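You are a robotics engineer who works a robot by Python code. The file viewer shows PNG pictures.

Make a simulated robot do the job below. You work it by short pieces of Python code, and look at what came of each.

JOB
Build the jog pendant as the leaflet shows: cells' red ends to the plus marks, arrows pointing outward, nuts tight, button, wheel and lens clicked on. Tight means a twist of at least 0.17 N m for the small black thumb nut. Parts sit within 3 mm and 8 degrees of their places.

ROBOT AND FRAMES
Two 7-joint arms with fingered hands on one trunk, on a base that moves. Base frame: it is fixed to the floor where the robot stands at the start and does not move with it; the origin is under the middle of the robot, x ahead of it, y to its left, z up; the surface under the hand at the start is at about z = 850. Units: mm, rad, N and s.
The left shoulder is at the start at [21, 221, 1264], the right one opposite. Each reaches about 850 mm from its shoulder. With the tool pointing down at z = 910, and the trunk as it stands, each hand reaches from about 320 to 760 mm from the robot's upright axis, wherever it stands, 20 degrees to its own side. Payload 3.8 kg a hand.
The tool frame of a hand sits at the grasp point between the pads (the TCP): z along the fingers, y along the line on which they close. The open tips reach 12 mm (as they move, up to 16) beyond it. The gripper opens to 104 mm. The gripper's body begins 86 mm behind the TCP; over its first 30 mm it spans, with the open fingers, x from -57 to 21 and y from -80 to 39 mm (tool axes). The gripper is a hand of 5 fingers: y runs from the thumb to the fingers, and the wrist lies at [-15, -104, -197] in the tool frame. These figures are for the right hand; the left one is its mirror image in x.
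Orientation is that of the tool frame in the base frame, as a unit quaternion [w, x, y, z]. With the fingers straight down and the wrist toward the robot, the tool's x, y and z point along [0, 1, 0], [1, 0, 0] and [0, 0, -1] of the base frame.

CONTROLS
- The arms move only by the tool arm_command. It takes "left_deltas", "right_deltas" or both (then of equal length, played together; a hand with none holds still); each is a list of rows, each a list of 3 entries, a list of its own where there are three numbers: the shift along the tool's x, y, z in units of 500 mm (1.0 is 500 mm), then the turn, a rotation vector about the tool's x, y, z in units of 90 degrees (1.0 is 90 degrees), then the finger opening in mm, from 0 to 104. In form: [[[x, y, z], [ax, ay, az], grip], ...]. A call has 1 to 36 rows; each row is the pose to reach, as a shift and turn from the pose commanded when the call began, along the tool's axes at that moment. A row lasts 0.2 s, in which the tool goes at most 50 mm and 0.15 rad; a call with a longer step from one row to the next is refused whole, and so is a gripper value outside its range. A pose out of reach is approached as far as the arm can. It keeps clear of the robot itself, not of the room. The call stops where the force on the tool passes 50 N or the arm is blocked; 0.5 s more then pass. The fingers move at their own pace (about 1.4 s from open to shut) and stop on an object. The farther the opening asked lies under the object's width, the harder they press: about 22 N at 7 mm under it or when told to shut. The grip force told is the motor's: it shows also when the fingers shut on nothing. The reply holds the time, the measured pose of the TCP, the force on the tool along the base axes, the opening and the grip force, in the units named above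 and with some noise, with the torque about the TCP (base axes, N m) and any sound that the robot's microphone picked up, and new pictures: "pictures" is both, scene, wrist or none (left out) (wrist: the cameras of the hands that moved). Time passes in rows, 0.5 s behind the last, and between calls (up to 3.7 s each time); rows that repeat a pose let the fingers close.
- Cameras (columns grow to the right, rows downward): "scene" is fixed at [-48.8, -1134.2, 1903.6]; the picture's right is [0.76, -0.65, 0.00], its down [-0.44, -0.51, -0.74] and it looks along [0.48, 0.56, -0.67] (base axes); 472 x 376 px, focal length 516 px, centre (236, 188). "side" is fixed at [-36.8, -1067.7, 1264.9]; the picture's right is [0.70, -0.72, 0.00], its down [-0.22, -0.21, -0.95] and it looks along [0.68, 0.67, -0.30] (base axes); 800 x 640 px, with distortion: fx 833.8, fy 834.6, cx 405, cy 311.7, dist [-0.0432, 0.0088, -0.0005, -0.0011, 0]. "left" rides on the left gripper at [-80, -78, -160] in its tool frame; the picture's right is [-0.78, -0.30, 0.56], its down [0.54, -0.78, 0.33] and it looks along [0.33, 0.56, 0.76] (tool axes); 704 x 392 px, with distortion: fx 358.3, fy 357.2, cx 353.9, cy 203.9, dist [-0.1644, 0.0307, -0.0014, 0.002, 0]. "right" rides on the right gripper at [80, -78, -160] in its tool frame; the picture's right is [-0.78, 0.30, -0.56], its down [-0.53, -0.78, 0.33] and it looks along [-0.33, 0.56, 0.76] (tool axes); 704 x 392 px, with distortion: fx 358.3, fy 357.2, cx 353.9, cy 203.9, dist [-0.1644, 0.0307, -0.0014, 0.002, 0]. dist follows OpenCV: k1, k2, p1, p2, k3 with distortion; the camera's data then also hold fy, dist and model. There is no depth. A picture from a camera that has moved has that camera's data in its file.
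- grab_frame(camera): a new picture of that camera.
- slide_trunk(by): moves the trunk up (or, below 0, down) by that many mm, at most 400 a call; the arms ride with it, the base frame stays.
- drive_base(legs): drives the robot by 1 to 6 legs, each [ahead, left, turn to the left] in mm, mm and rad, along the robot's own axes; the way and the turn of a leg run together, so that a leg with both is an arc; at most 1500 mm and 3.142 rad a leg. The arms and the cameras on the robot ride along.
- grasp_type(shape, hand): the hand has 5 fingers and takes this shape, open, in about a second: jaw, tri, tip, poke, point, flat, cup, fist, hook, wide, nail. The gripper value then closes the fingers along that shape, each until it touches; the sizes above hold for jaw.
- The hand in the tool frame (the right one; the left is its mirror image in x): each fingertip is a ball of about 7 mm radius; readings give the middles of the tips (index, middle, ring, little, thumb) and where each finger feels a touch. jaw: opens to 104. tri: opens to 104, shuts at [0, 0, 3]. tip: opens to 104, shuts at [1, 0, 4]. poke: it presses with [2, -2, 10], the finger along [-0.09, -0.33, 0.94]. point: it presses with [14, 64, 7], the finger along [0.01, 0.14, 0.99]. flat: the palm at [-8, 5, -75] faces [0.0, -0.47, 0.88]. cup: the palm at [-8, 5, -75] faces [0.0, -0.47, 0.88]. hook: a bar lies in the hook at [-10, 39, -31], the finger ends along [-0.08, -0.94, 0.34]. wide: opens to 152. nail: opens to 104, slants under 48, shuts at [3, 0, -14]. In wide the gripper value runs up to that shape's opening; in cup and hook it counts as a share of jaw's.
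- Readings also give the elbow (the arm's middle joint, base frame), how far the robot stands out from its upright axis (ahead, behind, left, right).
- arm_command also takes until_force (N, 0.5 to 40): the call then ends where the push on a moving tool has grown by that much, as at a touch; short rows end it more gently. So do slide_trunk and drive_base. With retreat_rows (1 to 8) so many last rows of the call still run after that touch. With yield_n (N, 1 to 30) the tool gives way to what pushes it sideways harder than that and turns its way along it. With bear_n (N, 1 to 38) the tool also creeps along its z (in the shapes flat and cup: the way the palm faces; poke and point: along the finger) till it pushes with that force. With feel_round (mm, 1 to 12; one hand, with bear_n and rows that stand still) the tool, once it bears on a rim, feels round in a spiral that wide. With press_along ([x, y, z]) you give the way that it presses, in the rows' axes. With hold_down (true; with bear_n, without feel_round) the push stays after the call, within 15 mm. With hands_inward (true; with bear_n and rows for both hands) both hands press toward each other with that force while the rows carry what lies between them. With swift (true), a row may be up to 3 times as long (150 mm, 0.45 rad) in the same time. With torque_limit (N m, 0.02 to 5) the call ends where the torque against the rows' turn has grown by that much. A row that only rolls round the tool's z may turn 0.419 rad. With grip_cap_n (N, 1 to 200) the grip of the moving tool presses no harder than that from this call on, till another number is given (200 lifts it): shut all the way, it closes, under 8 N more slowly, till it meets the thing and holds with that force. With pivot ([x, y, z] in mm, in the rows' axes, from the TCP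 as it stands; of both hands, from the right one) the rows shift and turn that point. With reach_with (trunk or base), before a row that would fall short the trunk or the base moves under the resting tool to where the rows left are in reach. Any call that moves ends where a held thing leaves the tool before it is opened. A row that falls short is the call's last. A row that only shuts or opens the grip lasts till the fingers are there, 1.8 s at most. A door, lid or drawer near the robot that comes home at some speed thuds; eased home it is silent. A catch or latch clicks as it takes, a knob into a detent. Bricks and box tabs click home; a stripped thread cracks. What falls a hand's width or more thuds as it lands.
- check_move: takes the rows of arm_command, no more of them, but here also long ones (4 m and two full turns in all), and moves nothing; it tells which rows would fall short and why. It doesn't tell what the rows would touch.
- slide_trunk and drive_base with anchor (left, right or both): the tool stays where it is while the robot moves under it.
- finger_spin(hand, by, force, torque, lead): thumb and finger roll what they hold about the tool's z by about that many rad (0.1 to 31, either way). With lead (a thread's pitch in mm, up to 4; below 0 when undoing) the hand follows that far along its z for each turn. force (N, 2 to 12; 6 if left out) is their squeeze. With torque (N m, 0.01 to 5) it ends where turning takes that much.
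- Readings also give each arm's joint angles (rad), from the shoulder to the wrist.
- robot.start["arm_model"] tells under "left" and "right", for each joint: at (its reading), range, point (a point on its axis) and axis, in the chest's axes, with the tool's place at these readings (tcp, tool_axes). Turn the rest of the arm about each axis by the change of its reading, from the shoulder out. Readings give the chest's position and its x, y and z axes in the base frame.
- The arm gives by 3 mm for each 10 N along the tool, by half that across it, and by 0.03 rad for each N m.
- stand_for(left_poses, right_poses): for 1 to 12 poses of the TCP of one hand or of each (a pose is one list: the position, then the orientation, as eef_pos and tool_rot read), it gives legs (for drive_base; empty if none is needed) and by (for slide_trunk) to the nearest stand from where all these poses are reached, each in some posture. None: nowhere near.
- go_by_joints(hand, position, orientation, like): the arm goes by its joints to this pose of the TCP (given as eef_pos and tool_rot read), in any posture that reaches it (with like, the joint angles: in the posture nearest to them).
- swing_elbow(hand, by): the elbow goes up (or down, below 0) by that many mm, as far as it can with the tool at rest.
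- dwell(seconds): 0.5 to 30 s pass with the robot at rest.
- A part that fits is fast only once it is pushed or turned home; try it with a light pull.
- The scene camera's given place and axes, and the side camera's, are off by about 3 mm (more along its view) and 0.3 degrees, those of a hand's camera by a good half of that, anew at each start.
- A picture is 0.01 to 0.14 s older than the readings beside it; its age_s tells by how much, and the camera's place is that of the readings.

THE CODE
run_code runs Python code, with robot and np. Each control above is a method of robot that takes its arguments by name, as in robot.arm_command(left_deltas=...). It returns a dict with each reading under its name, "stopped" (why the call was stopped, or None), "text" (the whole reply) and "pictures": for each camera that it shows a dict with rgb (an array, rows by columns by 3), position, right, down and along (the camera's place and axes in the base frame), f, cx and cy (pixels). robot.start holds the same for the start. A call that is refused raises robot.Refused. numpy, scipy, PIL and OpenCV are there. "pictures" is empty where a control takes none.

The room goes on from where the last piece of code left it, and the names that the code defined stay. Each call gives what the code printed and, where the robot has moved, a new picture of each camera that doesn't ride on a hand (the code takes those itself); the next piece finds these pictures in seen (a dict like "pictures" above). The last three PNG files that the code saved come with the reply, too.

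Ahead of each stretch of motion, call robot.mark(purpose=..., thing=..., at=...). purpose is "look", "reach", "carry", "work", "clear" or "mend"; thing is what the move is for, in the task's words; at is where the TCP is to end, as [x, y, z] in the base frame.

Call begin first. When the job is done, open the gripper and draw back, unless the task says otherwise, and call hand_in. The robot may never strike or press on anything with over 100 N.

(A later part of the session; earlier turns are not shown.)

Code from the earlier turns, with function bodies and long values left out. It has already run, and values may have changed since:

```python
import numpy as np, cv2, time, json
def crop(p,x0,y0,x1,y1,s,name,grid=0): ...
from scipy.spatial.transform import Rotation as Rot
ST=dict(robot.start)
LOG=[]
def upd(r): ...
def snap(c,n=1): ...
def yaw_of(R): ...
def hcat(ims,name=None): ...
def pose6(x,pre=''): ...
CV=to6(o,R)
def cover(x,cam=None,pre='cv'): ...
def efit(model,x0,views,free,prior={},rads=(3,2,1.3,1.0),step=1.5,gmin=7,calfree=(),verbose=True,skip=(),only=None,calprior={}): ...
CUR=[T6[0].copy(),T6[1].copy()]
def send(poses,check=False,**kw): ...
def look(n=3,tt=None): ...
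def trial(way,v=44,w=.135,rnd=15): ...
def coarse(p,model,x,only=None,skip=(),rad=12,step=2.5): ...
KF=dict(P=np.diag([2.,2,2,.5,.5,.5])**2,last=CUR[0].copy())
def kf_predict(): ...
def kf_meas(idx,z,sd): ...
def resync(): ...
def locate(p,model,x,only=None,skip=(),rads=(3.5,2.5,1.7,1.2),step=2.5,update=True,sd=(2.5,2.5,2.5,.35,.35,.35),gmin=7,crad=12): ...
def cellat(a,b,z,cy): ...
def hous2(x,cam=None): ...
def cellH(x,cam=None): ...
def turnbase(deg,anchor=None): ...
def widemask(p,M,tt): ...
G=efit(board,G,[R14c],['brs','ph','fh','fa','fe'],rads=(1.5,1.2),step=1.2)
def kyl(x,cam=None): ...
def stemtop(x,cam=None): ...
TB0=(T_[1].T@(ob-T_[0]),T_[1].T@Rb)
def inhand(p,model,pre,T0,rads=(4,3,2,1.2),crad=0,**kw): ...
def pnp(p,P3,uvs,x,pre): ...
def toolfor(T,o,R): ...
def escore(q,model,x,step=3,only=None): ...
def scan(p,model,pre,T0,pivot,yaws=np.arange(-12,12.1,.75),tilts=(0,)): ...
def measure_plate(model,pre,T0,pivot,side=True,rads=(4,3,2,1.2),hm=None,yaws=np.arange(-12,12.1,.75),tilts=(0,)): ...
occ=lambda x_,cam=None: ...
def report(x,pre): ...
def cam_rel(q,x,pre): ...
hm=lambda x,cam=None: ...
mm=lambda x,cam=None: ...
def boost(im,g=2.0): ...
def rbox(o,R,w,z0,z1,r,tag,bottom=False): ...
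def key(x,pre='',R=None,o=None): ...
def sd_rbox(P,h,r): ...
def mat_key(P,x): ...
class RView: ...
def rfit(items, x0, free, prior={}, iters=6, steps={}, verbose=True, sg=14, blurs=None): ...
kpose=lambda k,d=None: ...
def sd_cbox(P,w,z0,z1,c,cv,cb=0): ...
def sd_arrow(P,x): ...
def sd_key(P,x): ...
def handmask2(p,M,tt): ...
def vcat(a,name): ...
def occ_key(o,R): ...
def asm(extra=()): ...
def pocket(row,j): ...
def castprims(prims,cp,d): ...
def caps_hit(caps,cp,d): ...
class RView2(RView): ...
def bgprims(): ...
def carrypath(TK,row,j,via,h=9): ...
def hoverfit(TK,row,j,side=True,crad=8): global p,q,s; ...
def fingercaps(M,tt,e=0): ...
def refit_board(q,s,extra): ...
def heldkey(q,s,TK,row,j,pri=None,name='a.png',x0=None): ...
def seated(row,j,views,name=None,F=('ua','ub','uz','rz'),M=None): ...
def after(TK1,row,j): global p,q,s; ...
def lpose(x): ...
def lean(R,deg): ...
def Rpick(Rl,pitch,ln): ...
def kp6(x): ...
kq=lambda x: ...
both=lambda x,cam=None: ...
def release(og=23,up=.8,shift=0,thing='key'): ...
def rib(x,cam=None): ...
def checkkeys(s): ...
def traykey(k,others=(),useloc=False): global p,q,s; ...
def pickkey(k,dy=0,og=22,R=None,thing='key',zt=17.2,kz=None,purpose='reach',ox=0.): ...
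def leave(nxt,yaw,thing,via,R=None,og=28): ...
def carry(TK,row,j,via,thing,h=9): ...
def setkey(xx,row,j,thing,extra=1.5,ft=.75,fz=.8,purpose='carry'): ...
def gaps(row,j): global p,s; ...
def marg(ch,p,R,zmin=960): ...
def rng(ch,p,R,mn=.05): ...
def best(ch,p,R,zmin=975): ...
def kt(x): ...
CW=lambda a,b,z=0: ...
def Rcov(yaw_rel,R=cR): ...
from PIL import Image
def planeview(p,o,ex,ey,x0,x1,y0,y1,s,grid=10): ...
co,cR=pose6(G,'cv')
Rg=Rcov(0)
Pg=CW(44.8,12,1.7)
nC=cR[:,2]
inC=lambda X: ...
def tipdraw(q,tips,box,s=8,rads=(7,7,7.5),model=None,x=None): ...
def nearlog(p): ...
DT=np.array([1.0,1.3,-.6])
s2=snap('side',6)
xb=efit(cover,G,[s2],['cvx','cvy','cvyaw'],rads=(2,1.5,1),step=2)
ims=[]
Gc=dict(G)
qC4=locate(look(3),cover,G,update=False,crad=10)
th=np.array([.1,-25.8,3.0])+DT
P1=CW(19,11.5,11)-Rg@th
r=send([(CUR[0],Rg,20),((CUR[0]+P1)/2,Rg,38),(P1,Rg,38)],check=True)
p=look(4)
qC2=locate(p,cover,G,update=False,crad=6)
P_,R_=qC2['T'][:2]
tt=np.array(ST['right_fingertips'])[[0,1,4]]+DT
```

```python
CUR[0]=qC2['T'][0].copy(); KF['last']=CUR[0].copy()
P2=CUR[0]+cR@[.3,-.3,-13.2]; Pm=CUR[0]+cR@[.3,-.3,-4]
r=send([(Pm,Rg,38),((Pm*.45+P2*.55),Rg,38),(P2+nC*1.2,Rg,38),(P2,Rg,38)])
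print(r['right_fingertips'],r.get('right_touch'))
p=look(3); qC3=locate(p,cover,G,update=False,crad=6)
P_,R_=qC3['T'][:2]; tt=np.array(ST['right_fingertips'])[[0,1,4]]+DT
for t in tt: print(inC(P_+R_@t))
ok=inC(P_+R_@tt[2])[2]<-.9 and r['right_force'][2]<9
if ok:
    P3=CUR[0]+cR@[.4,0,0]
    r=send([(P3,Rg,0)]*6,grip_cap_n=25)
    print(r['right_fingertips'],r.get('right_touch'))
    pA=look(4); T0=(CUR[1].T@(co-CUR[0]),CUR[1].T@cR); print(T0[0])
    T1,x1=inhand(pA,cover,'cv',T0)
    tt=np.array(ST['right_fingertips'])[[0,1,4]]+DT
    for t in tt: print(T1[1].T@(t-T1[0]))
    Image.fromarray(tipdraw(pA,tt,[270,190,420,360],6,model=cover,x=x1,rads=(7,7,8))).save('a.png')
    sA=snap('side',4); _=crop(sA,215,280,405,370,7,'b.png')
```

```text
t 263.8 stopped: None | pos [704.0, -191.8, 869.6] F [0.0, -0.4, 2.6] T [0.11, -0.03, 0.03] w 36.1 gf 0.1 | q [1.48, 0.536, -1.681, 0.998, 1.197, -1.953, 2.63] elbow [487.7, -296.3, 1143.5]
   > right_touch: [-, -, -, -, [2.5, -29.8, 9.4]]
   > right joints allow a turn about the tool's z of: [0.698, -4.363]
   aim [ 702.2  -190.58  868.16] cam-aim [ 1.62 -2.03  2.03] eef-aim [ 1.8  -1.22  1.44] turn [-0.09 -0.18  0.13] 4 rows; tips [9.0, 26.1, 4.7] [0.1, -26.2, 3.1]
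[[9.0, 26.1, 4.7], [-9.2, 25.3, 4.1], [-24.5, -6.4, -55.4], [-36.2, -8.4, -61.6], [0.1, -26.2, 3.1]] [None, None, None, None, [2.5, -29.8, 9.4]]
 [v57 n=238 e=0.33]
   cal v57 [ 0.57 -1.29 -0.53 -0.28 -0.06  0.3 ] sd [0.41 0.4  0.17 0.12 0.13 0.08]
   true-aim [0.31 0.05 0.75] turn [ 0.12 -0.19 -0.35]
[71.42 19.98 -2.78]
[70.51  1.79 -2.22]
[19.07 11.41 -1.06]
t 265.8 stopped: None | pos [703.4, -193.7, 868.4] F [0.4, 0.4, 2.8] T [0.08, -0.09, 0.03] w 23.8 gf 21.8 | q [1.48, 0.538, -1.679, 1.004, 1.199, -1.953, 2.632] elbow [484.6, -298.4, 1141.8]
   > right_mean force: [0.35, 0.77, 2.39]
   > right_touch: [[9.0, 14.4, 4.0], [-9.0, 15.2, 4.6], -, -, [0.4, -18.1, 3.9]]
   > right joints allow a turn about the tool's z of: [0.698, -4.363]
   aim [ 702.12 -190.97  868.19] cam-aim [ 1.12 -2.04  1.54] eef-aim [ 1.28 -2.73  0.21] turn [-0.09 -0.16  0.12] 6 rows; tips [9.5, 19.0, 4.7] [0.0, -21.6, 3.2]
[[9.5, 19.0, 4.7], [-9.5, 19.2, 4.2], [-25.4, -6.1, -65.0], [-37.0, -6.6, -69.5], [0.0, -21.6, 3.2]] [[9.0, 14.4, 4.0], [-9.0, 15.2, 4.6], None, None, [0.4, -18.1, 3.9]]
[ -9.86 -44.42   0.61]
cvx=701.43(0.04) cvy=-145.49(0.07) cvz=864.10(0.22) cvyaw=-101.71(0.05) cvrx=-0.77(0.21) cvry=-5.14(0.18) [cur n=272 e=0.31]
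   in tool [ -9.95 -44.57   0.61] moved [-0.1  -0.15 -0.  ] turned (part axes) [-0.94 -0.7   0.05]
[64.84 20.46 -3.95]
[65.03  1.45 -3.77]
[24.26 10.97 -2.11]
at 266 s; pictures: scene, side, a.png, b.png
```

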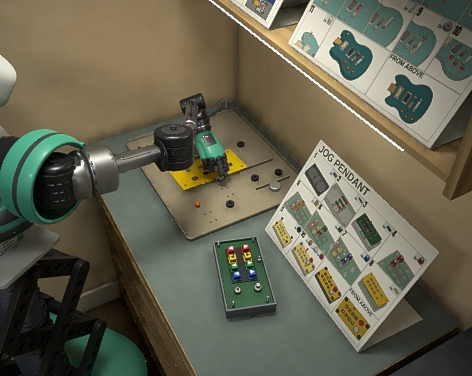

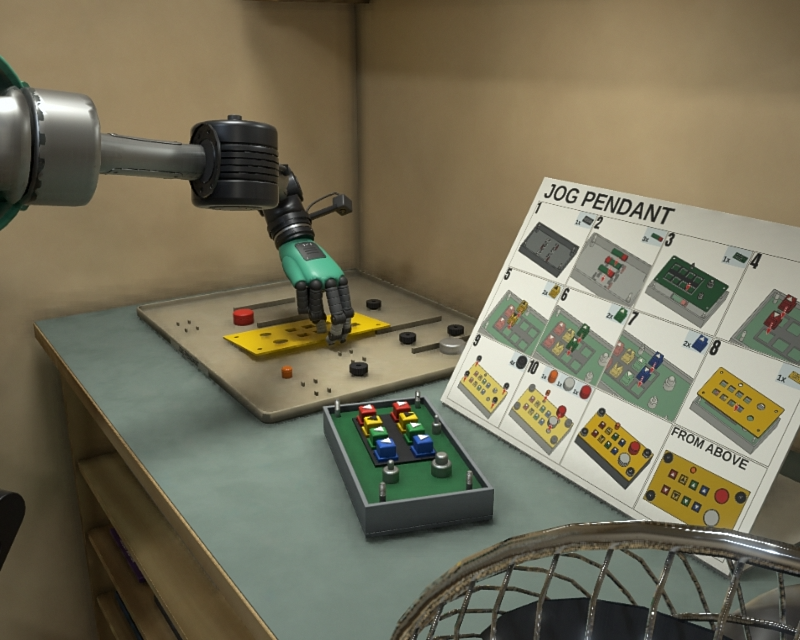

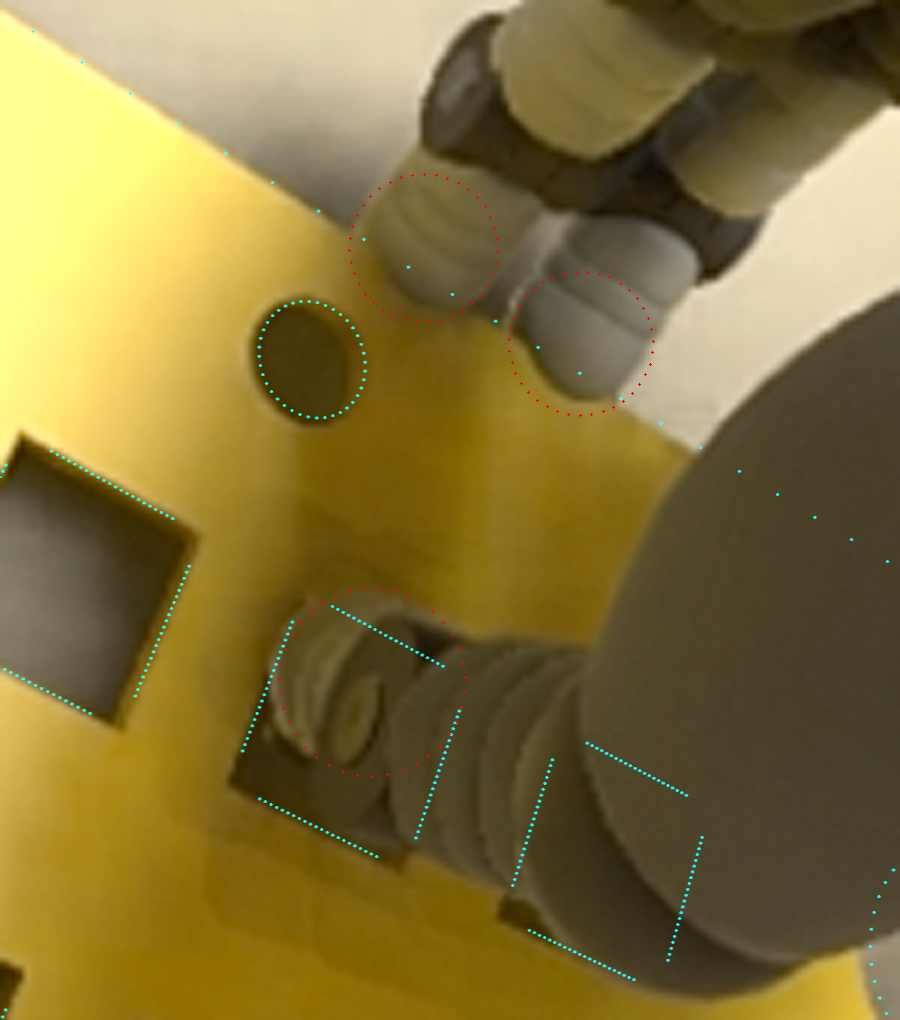

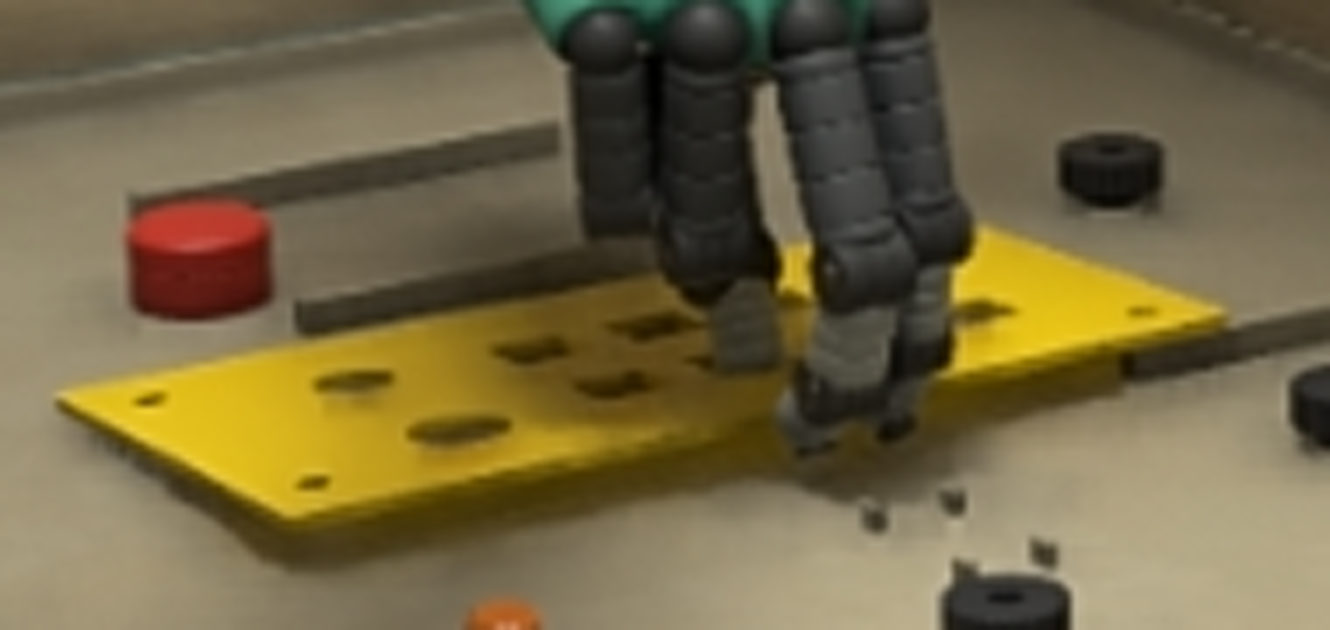

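```python
def sidetilt(s,x0=None):
    x0=dict(x0 or G); x=efit(cover,x0,[s],['cv'+k for k in CV],rads=(2.5,1.5,1),step=2,prior={'cvx':.3,'cvy':.3},verbose=False)
    o_,R_=pose6(x,'cv'); print('   side:',np.round([x['cv'+k] for k in CV],2),'corners z',[round((o_+R_@[a,b,0])[2],1) for a,b in[(-60,-110),(-60,110),(60,-110),(60,110)]]); return x
_=sidetilt(s2); xA=sidetilt(sA)
P0=CUR[0].copy()
r=send([(P0+[0,0,1.5],Rg,0)]+[(P0+[0,0,3],Rg,0)]*4)
print(r['right_fingertips'],r.get('right_touch'))
pB=look(4); T2,x2=inhand(pB,cover,'cv',T1)
tt=np.array(ST['right_fingertips'])[[0,1,4]]+DT
for t in tt: print(T2[1].T@(t-T2[0]))
sB=snap('side',4); xB=sidetilt(sB)
_=hcat([tipdraw(pA,tt,[300,200,400,340],7,model=cover,x=x1,rads=(7,7,8)),tipdraw(pB,tt,[300,200,400,340],7,model=cover,x=x2,rads=(7,7,8))],'a.png')
_=vcat([crop(sA,215,290,405,370,7,'t.jpg'),crop(sB,215,290,405,370,7,'t.jpg')],'b.png')
```

```text
side: [ 701.5  -145.67  864.11 -101.4     0.17   -4.49] corners z [np.float64(859.1), np.float64(859.7), np.float64(868.5), np.float64(869.1)]
   side: [ 701.31 -145.52  864.21 -101.78    0.22   -4.48] corners z [np.float64(859.1), np.float64(860.0), np.float64(868.5), np.float64(869.3)]
t 266.9 stopped: None | pos [703.8, -193.1, 870.0] F [0.2, 0.7, -1.2] T [-0.02, -0.02, -0.02] w 23.7 gf 22.2 | q [1.484, 0.539, -1.679, 1.005, 1.197, -1.96, 2.63] elbow [484.0, -294.5, 1141.0]
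   > right_mean force: [-0.1, -0.28, -1.33]
   > right_touch: [[7.9, 15.2, 3.4], [-9.0, 14.7, 3.5], -, -, [0.2, -16.6, 2.6]]
   > right joints allow a turn about the tool's z of: [0.698, -4.363]
   aim [ 702.12 -190.97  871.19] cam-aim [ 0.36 -3.57 -0.73] eef-aim [ 1.68 -2.13 -1.19] turn [-0.27  0.02  0.21] 5 rows; tips [9.5, 19.0, 4.7] [0.0, -21.6, 3.2]
[[9.5, 19.0, 4.7], [-9.5, 19.2, 4.2], [-26.6, -4.8, -65.8], [-37.1, -4.8, -70.3], [0.0, -21.6, 3.2]] [[7.9, 15.2, 3.4], [-9.0, 14.7, 3.5], None, None, [0.2, -16.6, 2.6]]
cvx=701.20(0.04) cvy=-145.56(0.06) cvz=865.68(0.16) cvyaw=-101.63(0.05) cvrx=0.04(0.14) cvry=-5.53(0.17) [cur n=277 e=0.38]
   in tool [-10.17 -44.56   2.03] moved [-0.22  0.01  1.42] turned (part axes) [ 0.82 -0.38  0.09]
[64.87 20.51 -3.25]
[65.03  1.51 -2.8 ]
[24.28 11.11 -1.01]
   side: [ 701.55 -145.7   864.97 -101.6     0.19   -5.33] corners z [np.float64(859.0), np.float64(859.8), np.float64(870.2), np.float64(870.9)]
at 267 s; pictures: scene, side, a.png, b.png
```

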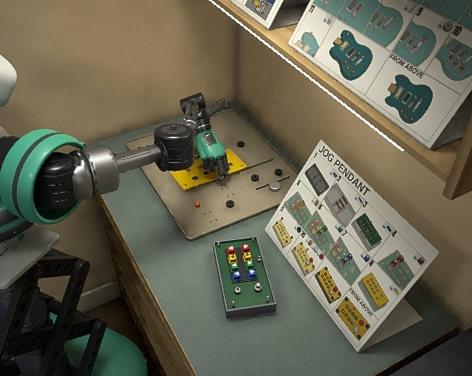

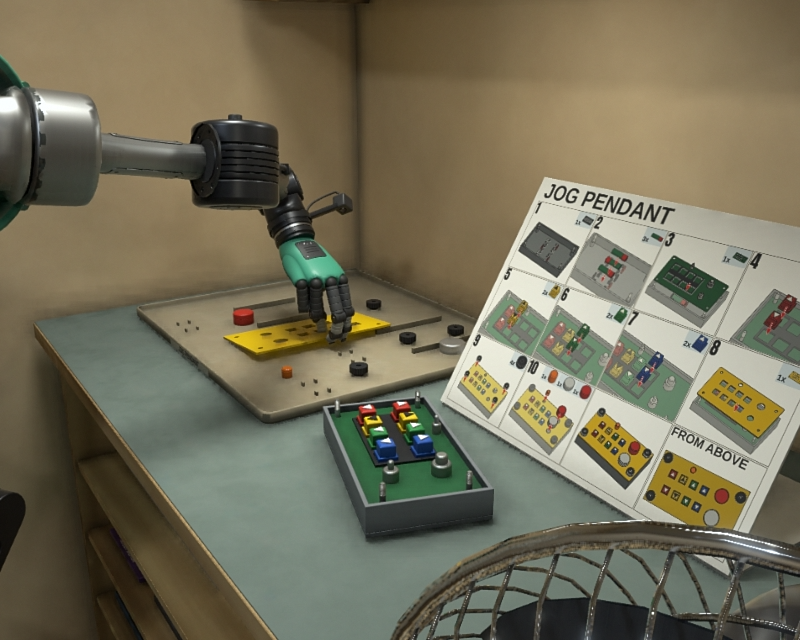

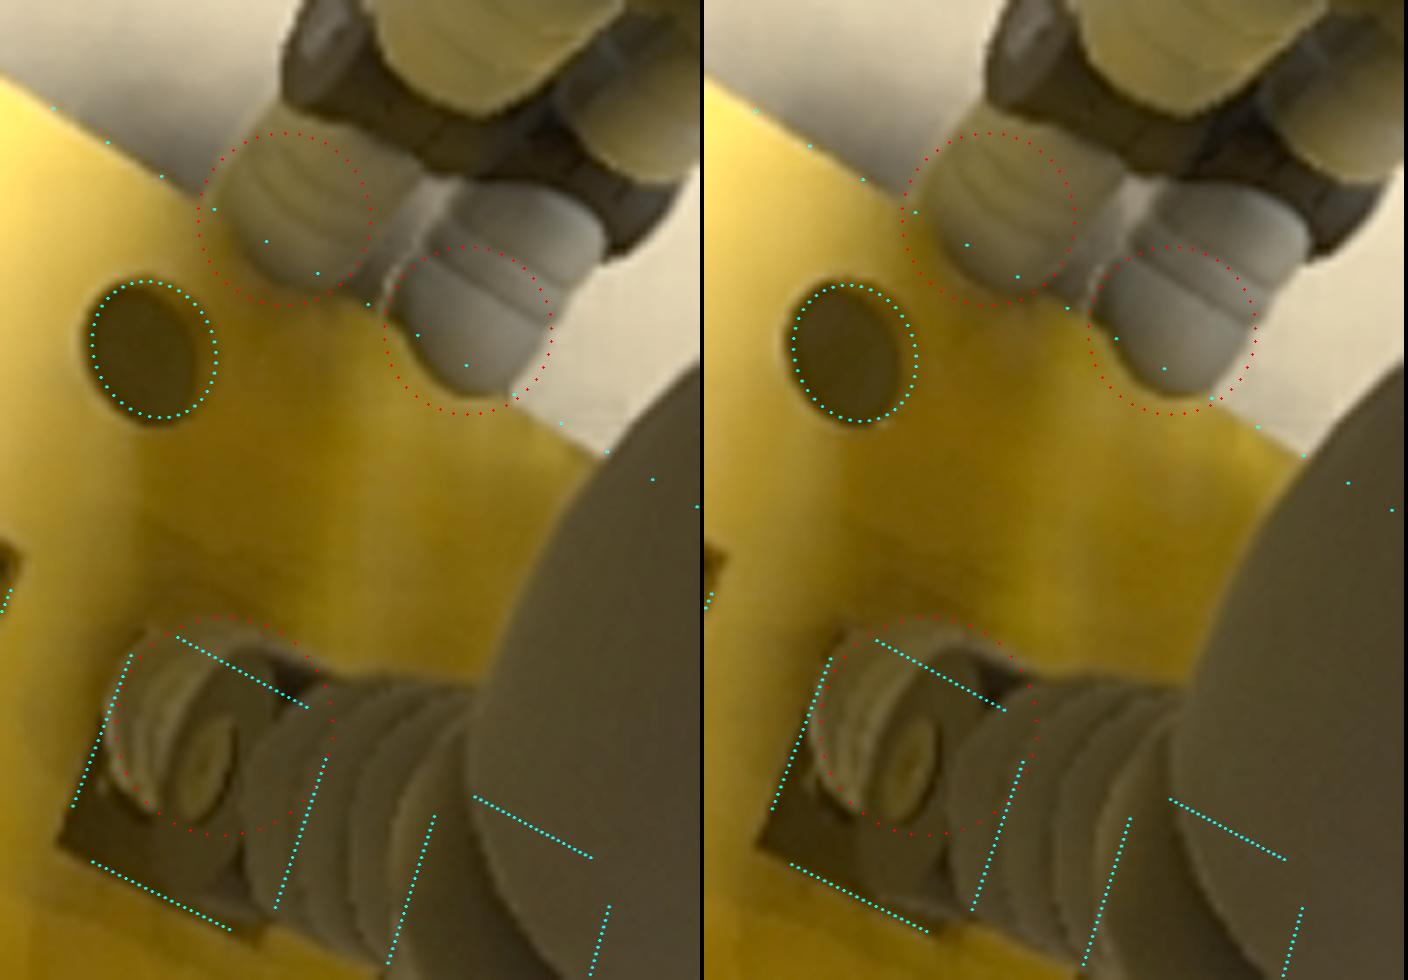

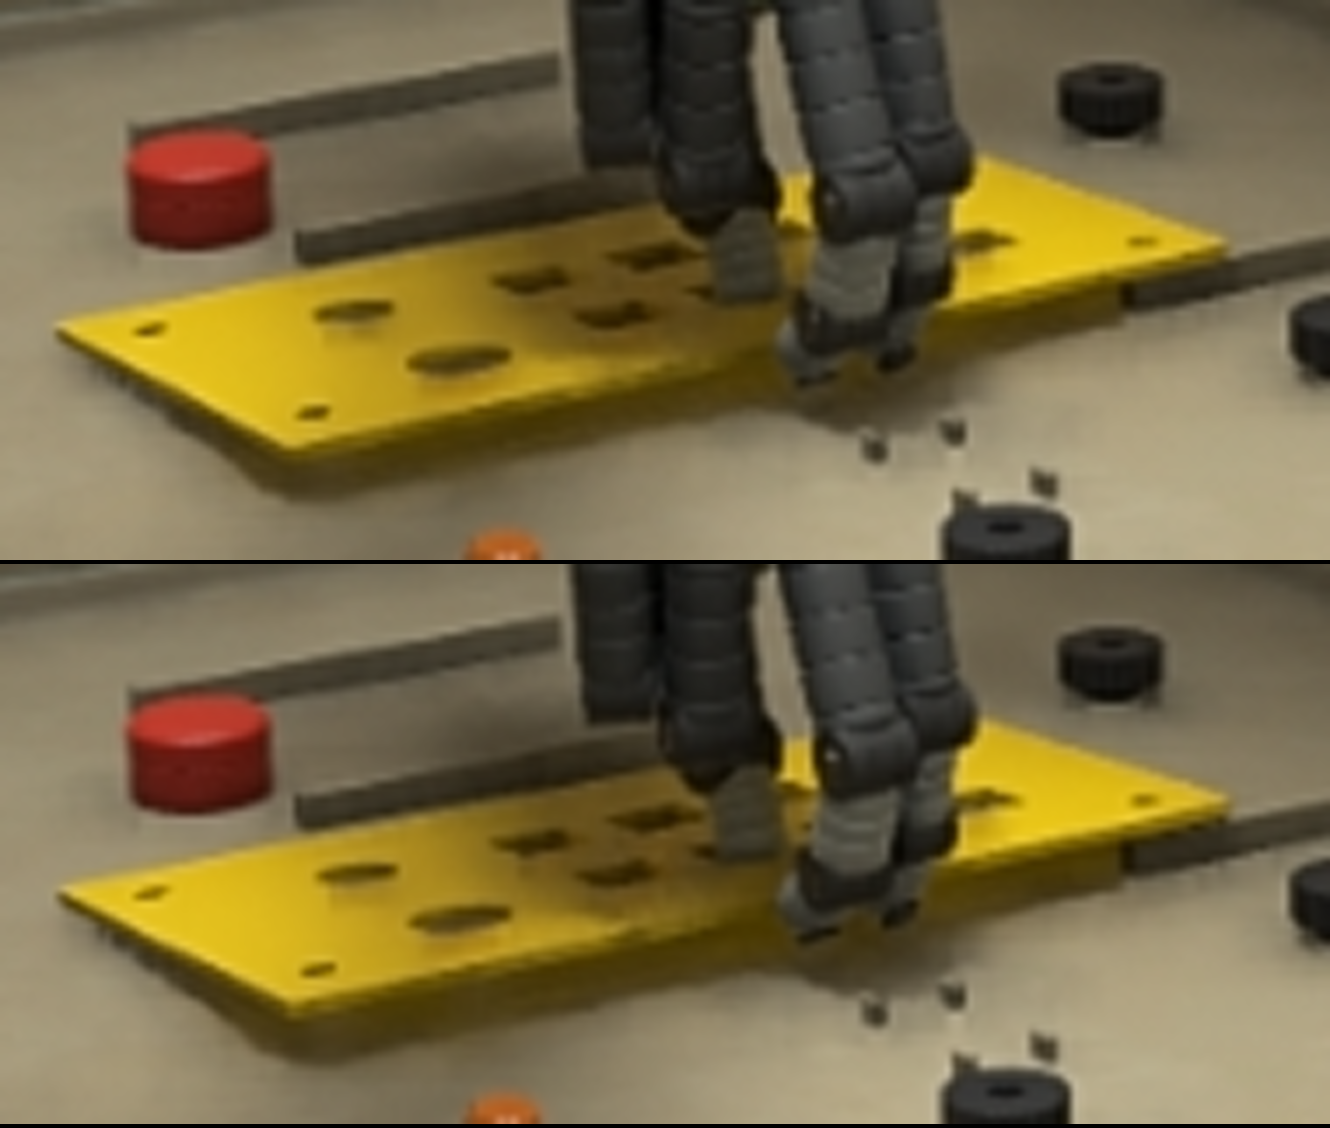

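```python
P0=CUR[0].copy()
r=send([(P0+[0,0,1.2],Rg,0)]+[(P0+[0,0,2.5],Rg,0)]*5)
print(r['right_fingertips'],r.get('right_touch'))
pC=look(4); T3,x3=inhand(pC,cover,'cv',T2)
tt=np.array(ST['right_fingertips'])[[0,1,4]]+DT
for t in tt: print(T3[1].T@(t-T3[0]))
sC=snap('side',4); xC=sidetilt(sC,xB)
_=hcat([tipdraw(pB,tt,[300,200,400,340],7,model=cover,x=x2,rads=(7,7,8)),tipdraw(pC,tt,[300,200,400,340],7,model=cover,x=x3,rads=(7,7,8))],'a.png')
```

```text
t 268.2 stopped: None | pos [702.8, -191.6, 871.7] F [-1.0, 0.8, -0.1] T [0.07, -0.02, 0.0] w 23.7 gf 22.0 | q [1.485, 0.541, -1.677, 1.007, 1.197, -1.962, 2.63] elbow [486.1, -297.2, 1147.2]
   > right_mean force: [-0.1, -0.2, -0.62]
   > right_touch: [[9.0, 15.3, 3.4], [-9.0, 15.1, 4.0], -, -, [0.5, -16.5, 3.6]]
   > right joints allow a turn about the tool's z of: [0.698, -4.363]
   aim [ 702.12 -190.97  873.69] cam-aim [ 1.59 -1.78 -0.76] eef-aim [ 0.68 -0.63 -1.99] turn [-0.13 -0.07  0.21] 6 rows; tips [9.5, 19.0, 4.7] [0.0, -21.6, 3.2]
[[9.5, 19.0, 4.7], [-9.5, 19.2, 4.2], [-26.6, -4.8, -65.8], [-37.1, -4.8, -70.3], [0.0, -21.6, 3.2]] [[9.0, 15.3, 3.4], [-9.0, 15.1, 4.0], None, None, [0.5, -16.5, 3.6]]
cvx=701.16(0.03) cvy=-145.63(0.06) cvz=866.54(0.15) cvyaw=-101.63(0.04) cvrx=-0.09(0.14) cvry=-6.78(0.18) [cur n=283 e=0.31]
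   in tool [-10.2  -44.61   3.68] moved [-0.02 -0.05  1.65] turned (part axes) [-0.13 -1.25 -0.01]
[64.9  20.55 -2.98]
[65.07  1.54 -2.57]
[24.37 11.13  0.13]
   side: [ 701.6  -145.75  865.99 -101.47    0.15   -6.22] corners z [np.float64(859.2), np.float64(859.8), np.float64(872.2), np.float64(872.8)]
at 268 s; pictures: scene, side, a.png
```

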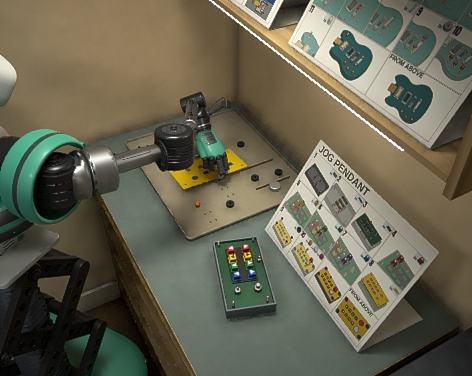

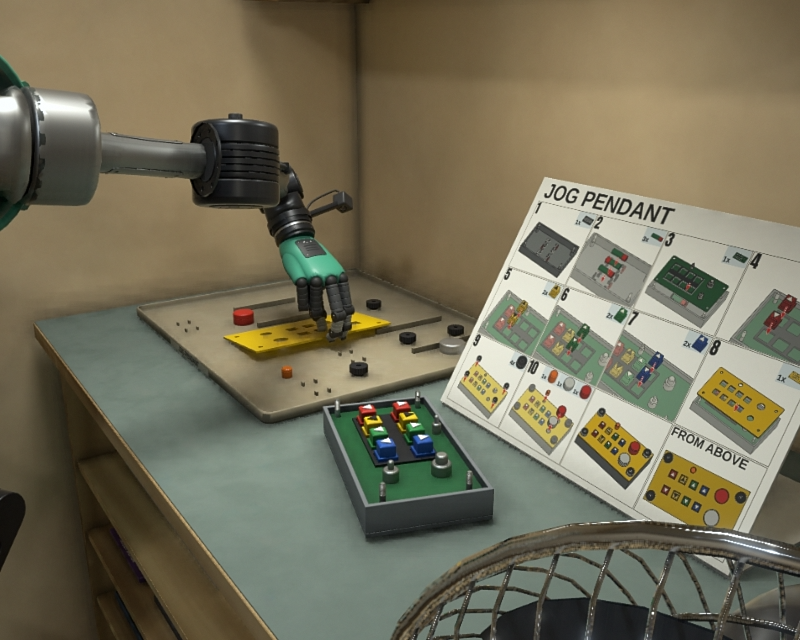

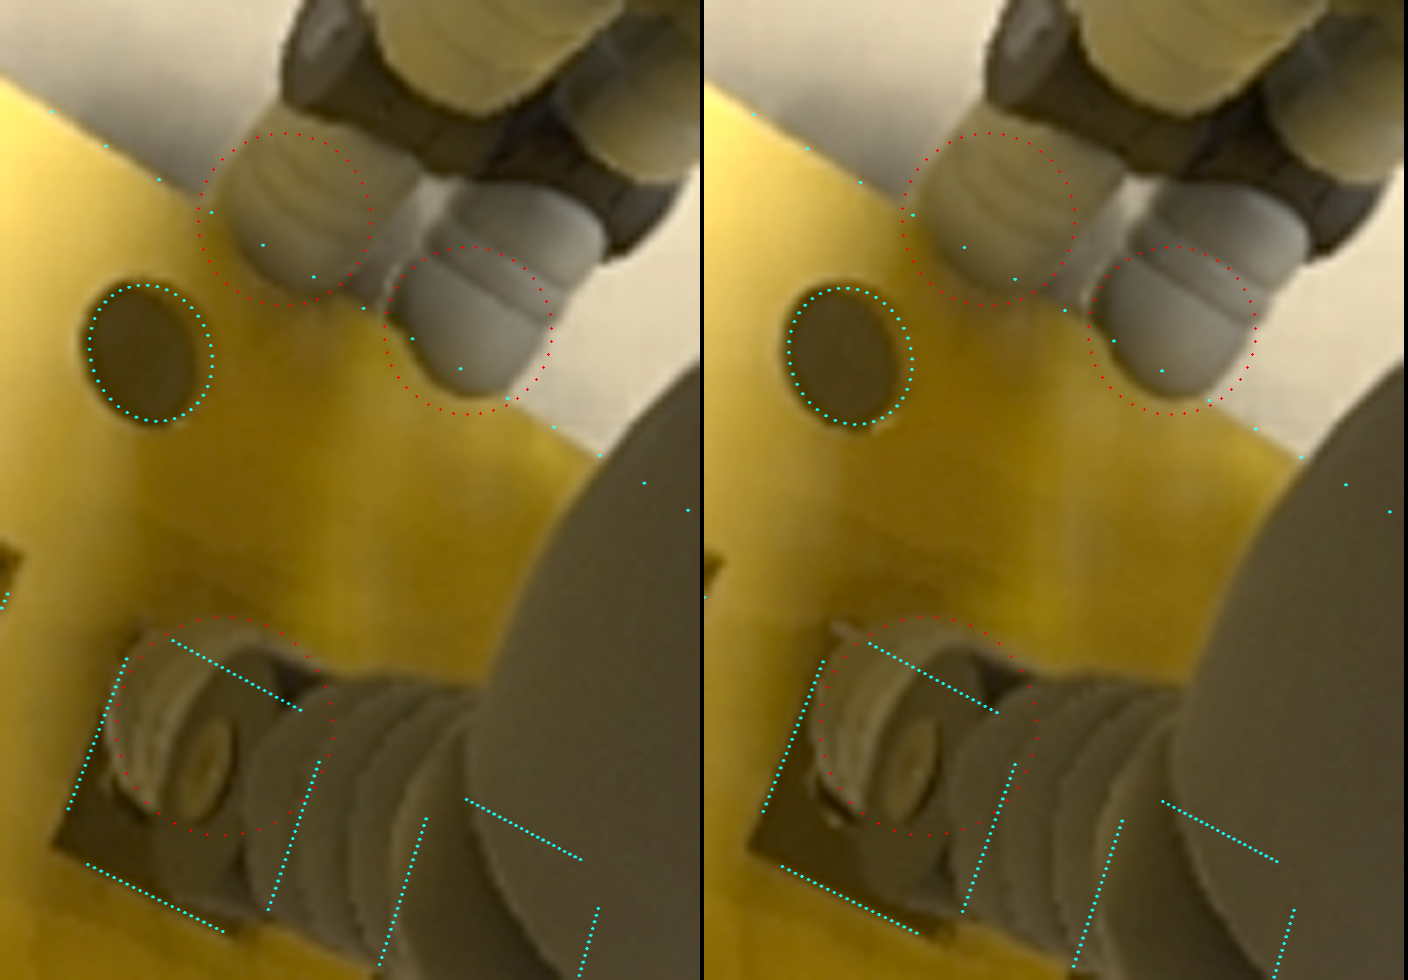

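```python
def about(P,R,piv,Rw): return piv+Rw@(P-piv),Rw@R
axb=cR[:,1]
rotb=lambda deg:Rot.from_rotvec(-np.radians(deg)*axb).as_matrix()   # + lifts the far (+a) side
piv=CUR[0]+CUR[1]@[0,17,3.5]
ps=[about(CUR[0],CUR[1],piv,rotb(d))+(0,) for d in(1.3,2.7,4,4,4,4,4)]
r=send(ps,check=True)
print(r['right_fingertips'],r.get('right_touch'))
pD=look(4); Tg=(T3[0],T3[1]); o_,R_=pose6(x3,'cv'); Tg=(CUR[1].T@(o_-CUR[0]),CUR[1].T@R_)
T4,x4=inhand(pD,cover,'cv',Tg,crad=6)
tt=np.array(ST['right_fingertips'])[[0,1,4]]+DT
for t in tt: print(T4[1].T@(t-T4[0]))
sD=snap('side',4); xD=sidetilt(sD,xC)
_=hcat([tipdraw(pC,tt,[300,200,400,340],7,model=cover,x=x3,rads=(7,7,8)),tipdraw(pD,tt,[300,200,400,340],7,model=cover,x=x4,rads=(7,7,8))],'a.png')
_=vcat([crop(sC,215,290,405,370,7,'t.jpg'),crop(sD,215,290,405,370,7,'t.jpg')],'b.png')
```

```text
t 269.7 stopped: None | pos [701.4, -191.5, 872.6] F [0.2, -1.1, -0.1] T [0.08, -0.03, -0.04] w 23.6 gf 22.3 | q [1.48, 0.482, -1.7, 0.934, 1.176, -1.997, 2.609] elbow [486.7, -279.2, 1140.3]
   > right_mean force: [0.19, -0.35, -0.07]
   > right_touch: [[9.2, 15.2, 3.5], [-9.4, 15.2, 3.9], -, -, [0.0, -17.6, 2.5]]
   > right joints allow a turn about the tool's z of: [0.524, -4.363]
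   aim [ 702.15 -190.86  872.48] cam-aim [ 0.42 -2.66 -0.75] eef-aim [-0.75 -0.64  0.12] turn [ 0.03 -0.15  0.11] 7 rows; tips [9.5, 19.0, 4.7] [0.3, -21.6, 3.3]
[[9.5, 19.0, 4.7], [-9.1, 19.9, 3.6], [-26.6, -4.8, -65.8], [-37.1, -4.8, -70.3], [0.3, -21.6, 3.3]] [[9.2, 15.2, 3.5], [-9.4, 15.2, 3.9], None, None, [0.0, -17.6, 2.5]]
cvx=701.24(0.03) cvy=-145.83(0.06) cvz=866.11(0.14) cvyaw=-101.67(0.05) cvrx=-0.06(0.12) cvry=-6.95(0.16) [cur n=269 e=0.31]
   in tool [-10.08 -44.36  -0.17] moved [0.11 0.11 0.45] turned (part axes) [ 0.02 -0.18 -0.03]
[64.79 20.47 -2.52]
[65.63  1.86 -1.46]
[24.15 11.34 -2.21]
   side: [ 701.59 -145.77  865.85 -101.63    0.18   -6.27] corners z [np.float64(859.0), np.float64(859.6), np.float64(872.1), np.float64(872.7)]
at 270 s; pictures: scene, side, a.png, b.png
```

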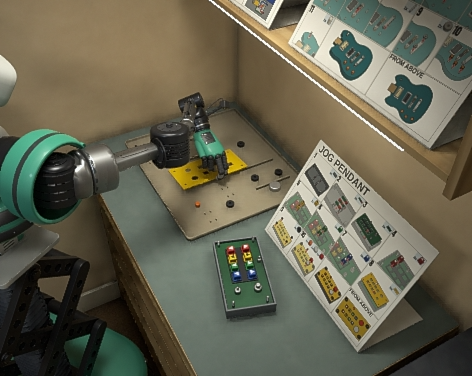

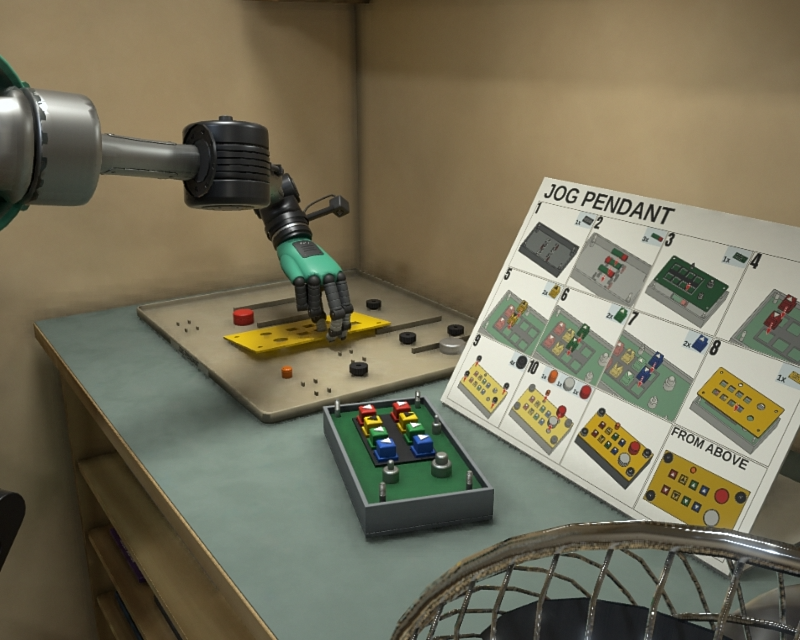

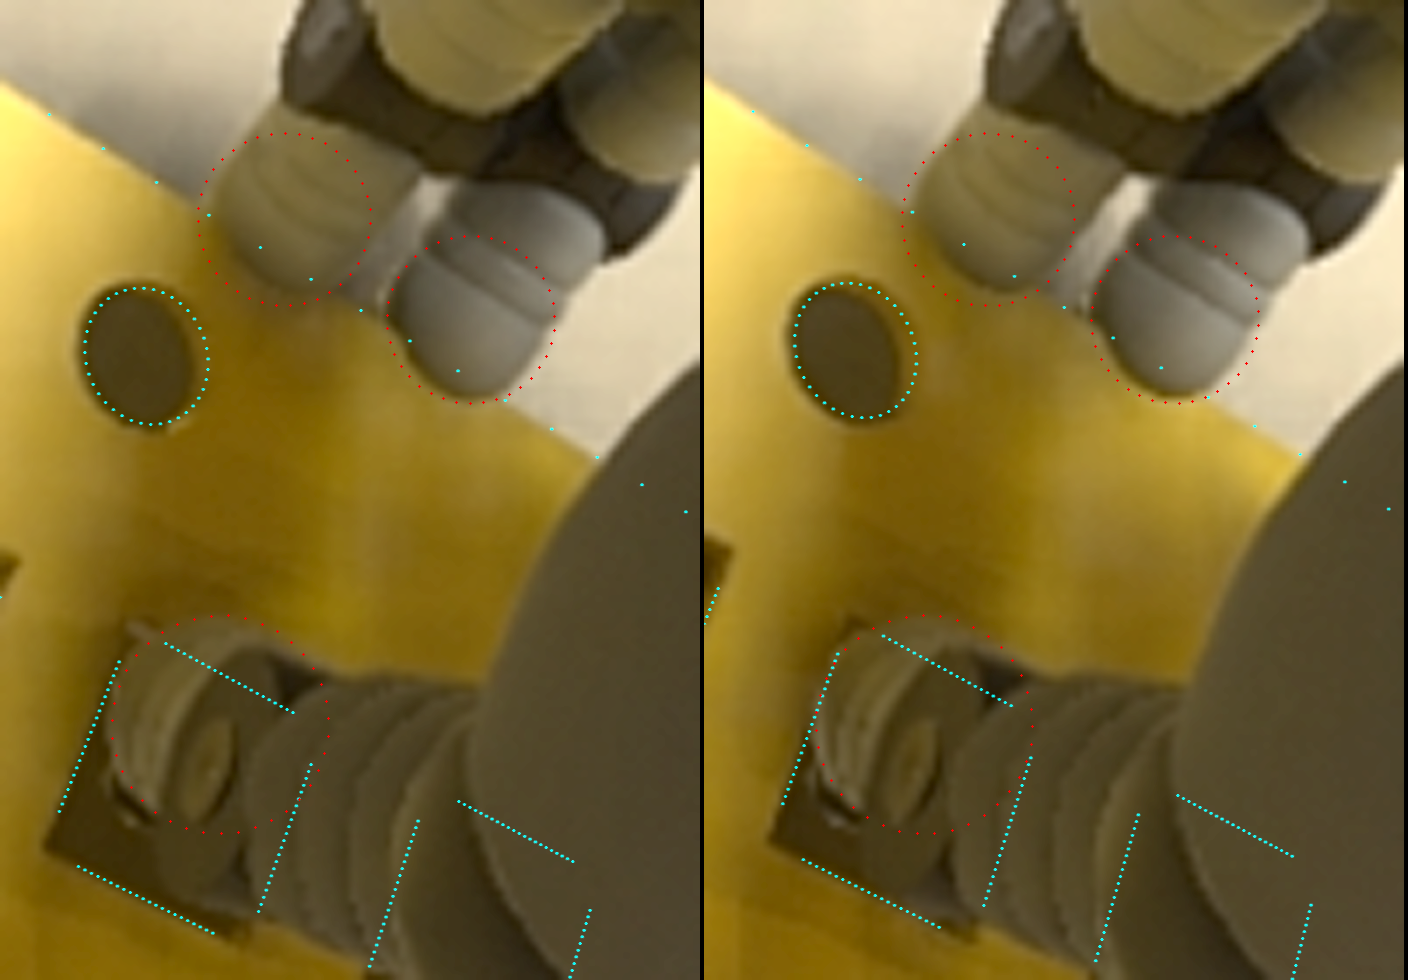

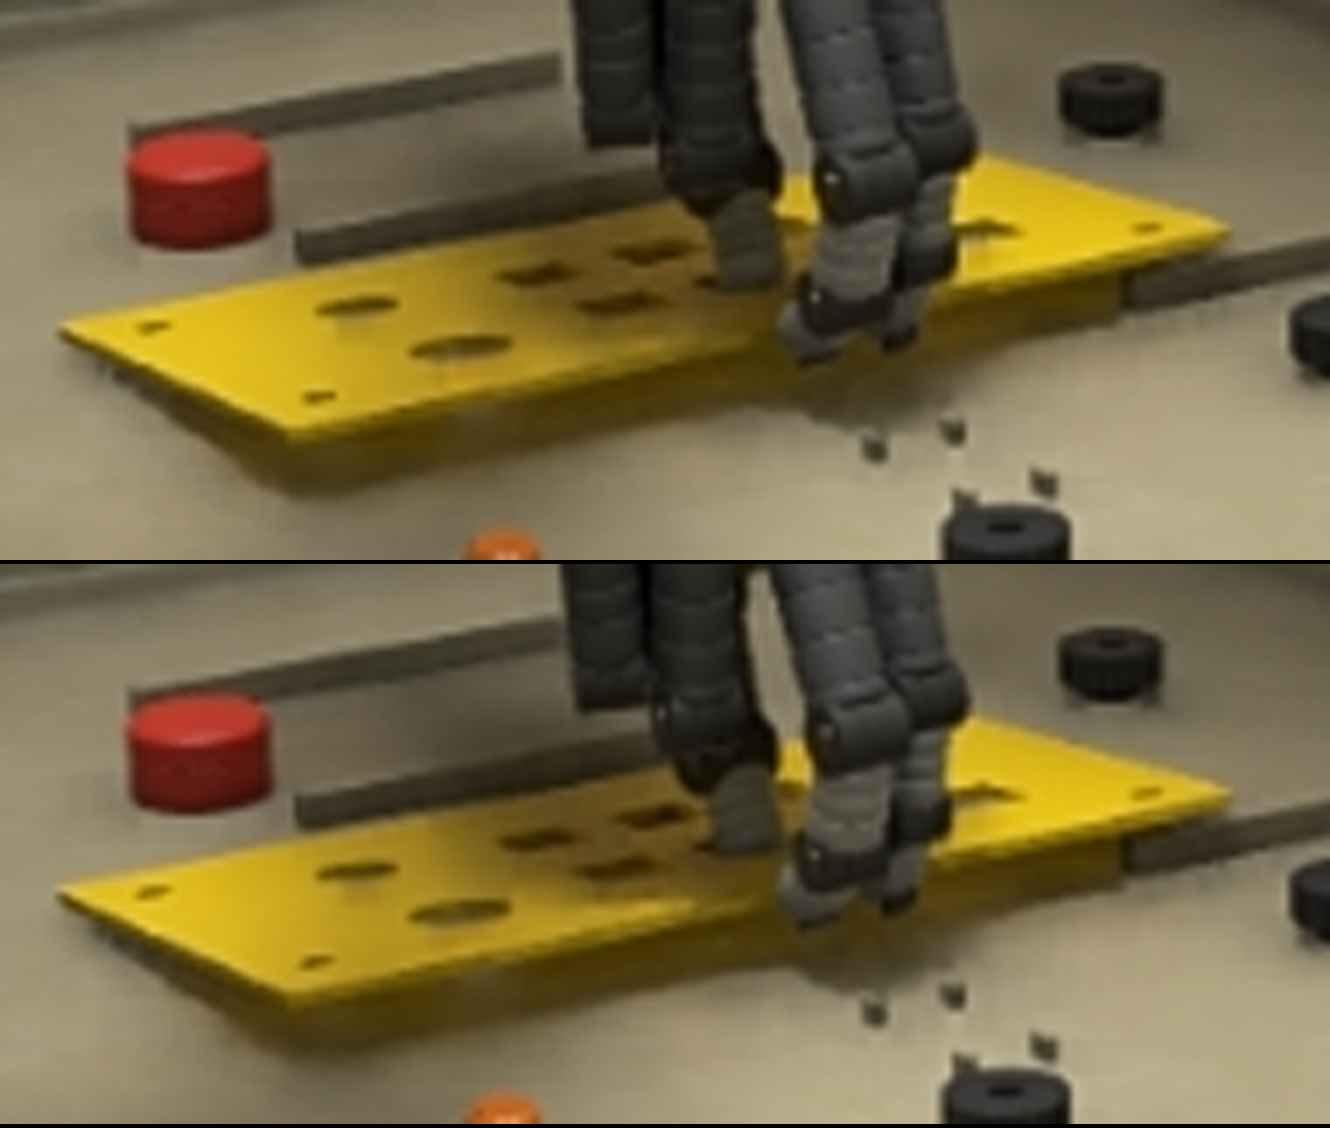

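```python
for i in range(2):
    r=upd(robot.dwell(seconds=1.0)); print(r['time_s'],r['right_force'],r.get('right_mean force'),r['right_ft_torque'],r.get('right_touch'),r['right_grip_width'],r['right_grip_force'])
    pE=look(4); T5_,x5=inhand(pE,cover,'cv',T4)
    tt=np.array(ST['right_fingertips'])[[0,1,4]]+DT
    for t in tt: print(T5_[1].T@(t-T5_[0]))
    sE=snap('side',4); xE=sidetilt(sE,xD)
print(r['text'])
```

```text
270.7 [0.1, -0.9, 0.0] [0.71, -0.05, -0.44] [0.1, -0.04, -0.01] [[8.8, 15.5, 3.3], [-9.4, 15.4, 3.9], None, None, [0.3, -16.9, 3.1]] 23.6 22.1
cvx=701.21(0.03) cvy=-145.81(0.06) cvz=866.11(0.14) cvyaw=-101.64(0.05) cvrx=-0.04(0.12) cvry=-6.97(0.16) [cur n=270 e=0.30]
   in tool [-10.11 -44.37  -0.17] moved [-0.03 -0.01  0.01] turned (part axes) [ 0.02 -0.01  0.02]
[64.81 20.47 -2.53]
[65.64  1.86 -1.47]
[24.16 11.36 -2.21]
   side: [ 701.6  -145.8   865.87 -101.71    0.19   -6.32] corners z [np.float64(858.9), np.float64(859.6), np.float64(872.1), np.float64(872.8)]
271.7 [0.4, -0.4, -0.3] [0.3, -0.25, -0.33] [0.12, -0.04, -0.01] [[9.7, 15.7, 4.1], [-9.1, 15.1, 3.5], None, None, [-0.8, -16.3, 2.6]] 23.6 22.2
cvx=701.22(0.03) cvy=-145.80(0.06) cvz=866.10(0.15) cvyaw=-101.67(0.05) cvrx=-0.06(0.13) cvry=-6.98(0.16) [cur n=269 e=0.30]
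   in tool [-10.1  -44.39  -0.17] moved [-0.02 -0.02  0.01] turned (part axes) [-0.01 -0.03 -0.  ]
[64.81 20.49 -2.54]
[65.65  1.88 -1.49]
[24.17 11.37 -2.21]
   side: [ 701.6  -145.8   865.87 -101.72    0.19   -6.31] corners z [np.float64(858.9), np.float64(859.6), np.float64(872.1), np.float64(872.8)]
time_s: 271.7
left_eef_pos: [182.3, 165.3, 694.3]
left_tool_rot: [0.23, -0.068, 0.938, -0.252]
left_force: [0.4, -0.6, 0.1]
left_mean force: [-0.25, 0.15, 0.06]
left_ft_torque: [0.0, -0.01, -0.03]
left_grip_width: 15.4
left_grip_force: 0.1
left_shape: jaw
left_fingertips: [[-5.7, 13.2, 3.6], [10.8, 15.4, 3.9], [26.8, 15.1, 0.5], [43.5, 17.0, -12.0], [0.3, -14.7, 3.1]]
left_joint angles: [-0.953, 0.248, -0.04, 2.3, -0.033, -0.841, 1.721]
left_elbow: [-211.9, 98.8, 1026.4]
right_eef_pos: [701.4, -191.5, 872.6]
right_tool_rot: [0.073, 0.992, -0.102, -0.006]
right_force: [0.4, -0.4, -0.3]
right_mean force: [0.3, -0.25, -0.33]
right_ft_torque: [0.12, -0.04, -0.01]
right_grip_width: 23.6
right_grip_force: 22.2
right_shape: tri
right_fingertips: [[9.5, 19.0, 4.7], [-9.1, 19.9, 3.6], [-26.6, -4.8, -65.8], [-37.1, -4.8, -70.3], [0.3, -21.6, 3.3]]
right_touch: [[9.7, 15.7, 4.1], [-9.1, 15.1, 3.5], -, -, [-0.8, -16.3, 2.6]]
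right_joint angles: [1.48, 0.482, -1.7, 0.934, 1.176, -1.997, 2.609]
right_elbow: [486.7, -279.2, 1140.3]
trunk travel left (down, up): [-269.0, 188.0]
robot x, y, heading: [78.7, -92.9, 0.403]
stands out: [661.0, 370.0, 351.0, 398.0]
chest position: [74.6, -96.1, 1197.0]
chest axes: [[0.9165, 0.3889, -0.094], [-0.3906, 0.9206, 0.0001], [0.0866, 0.0367, 0.9956]]
at 272 s; pictures: scene, side
```

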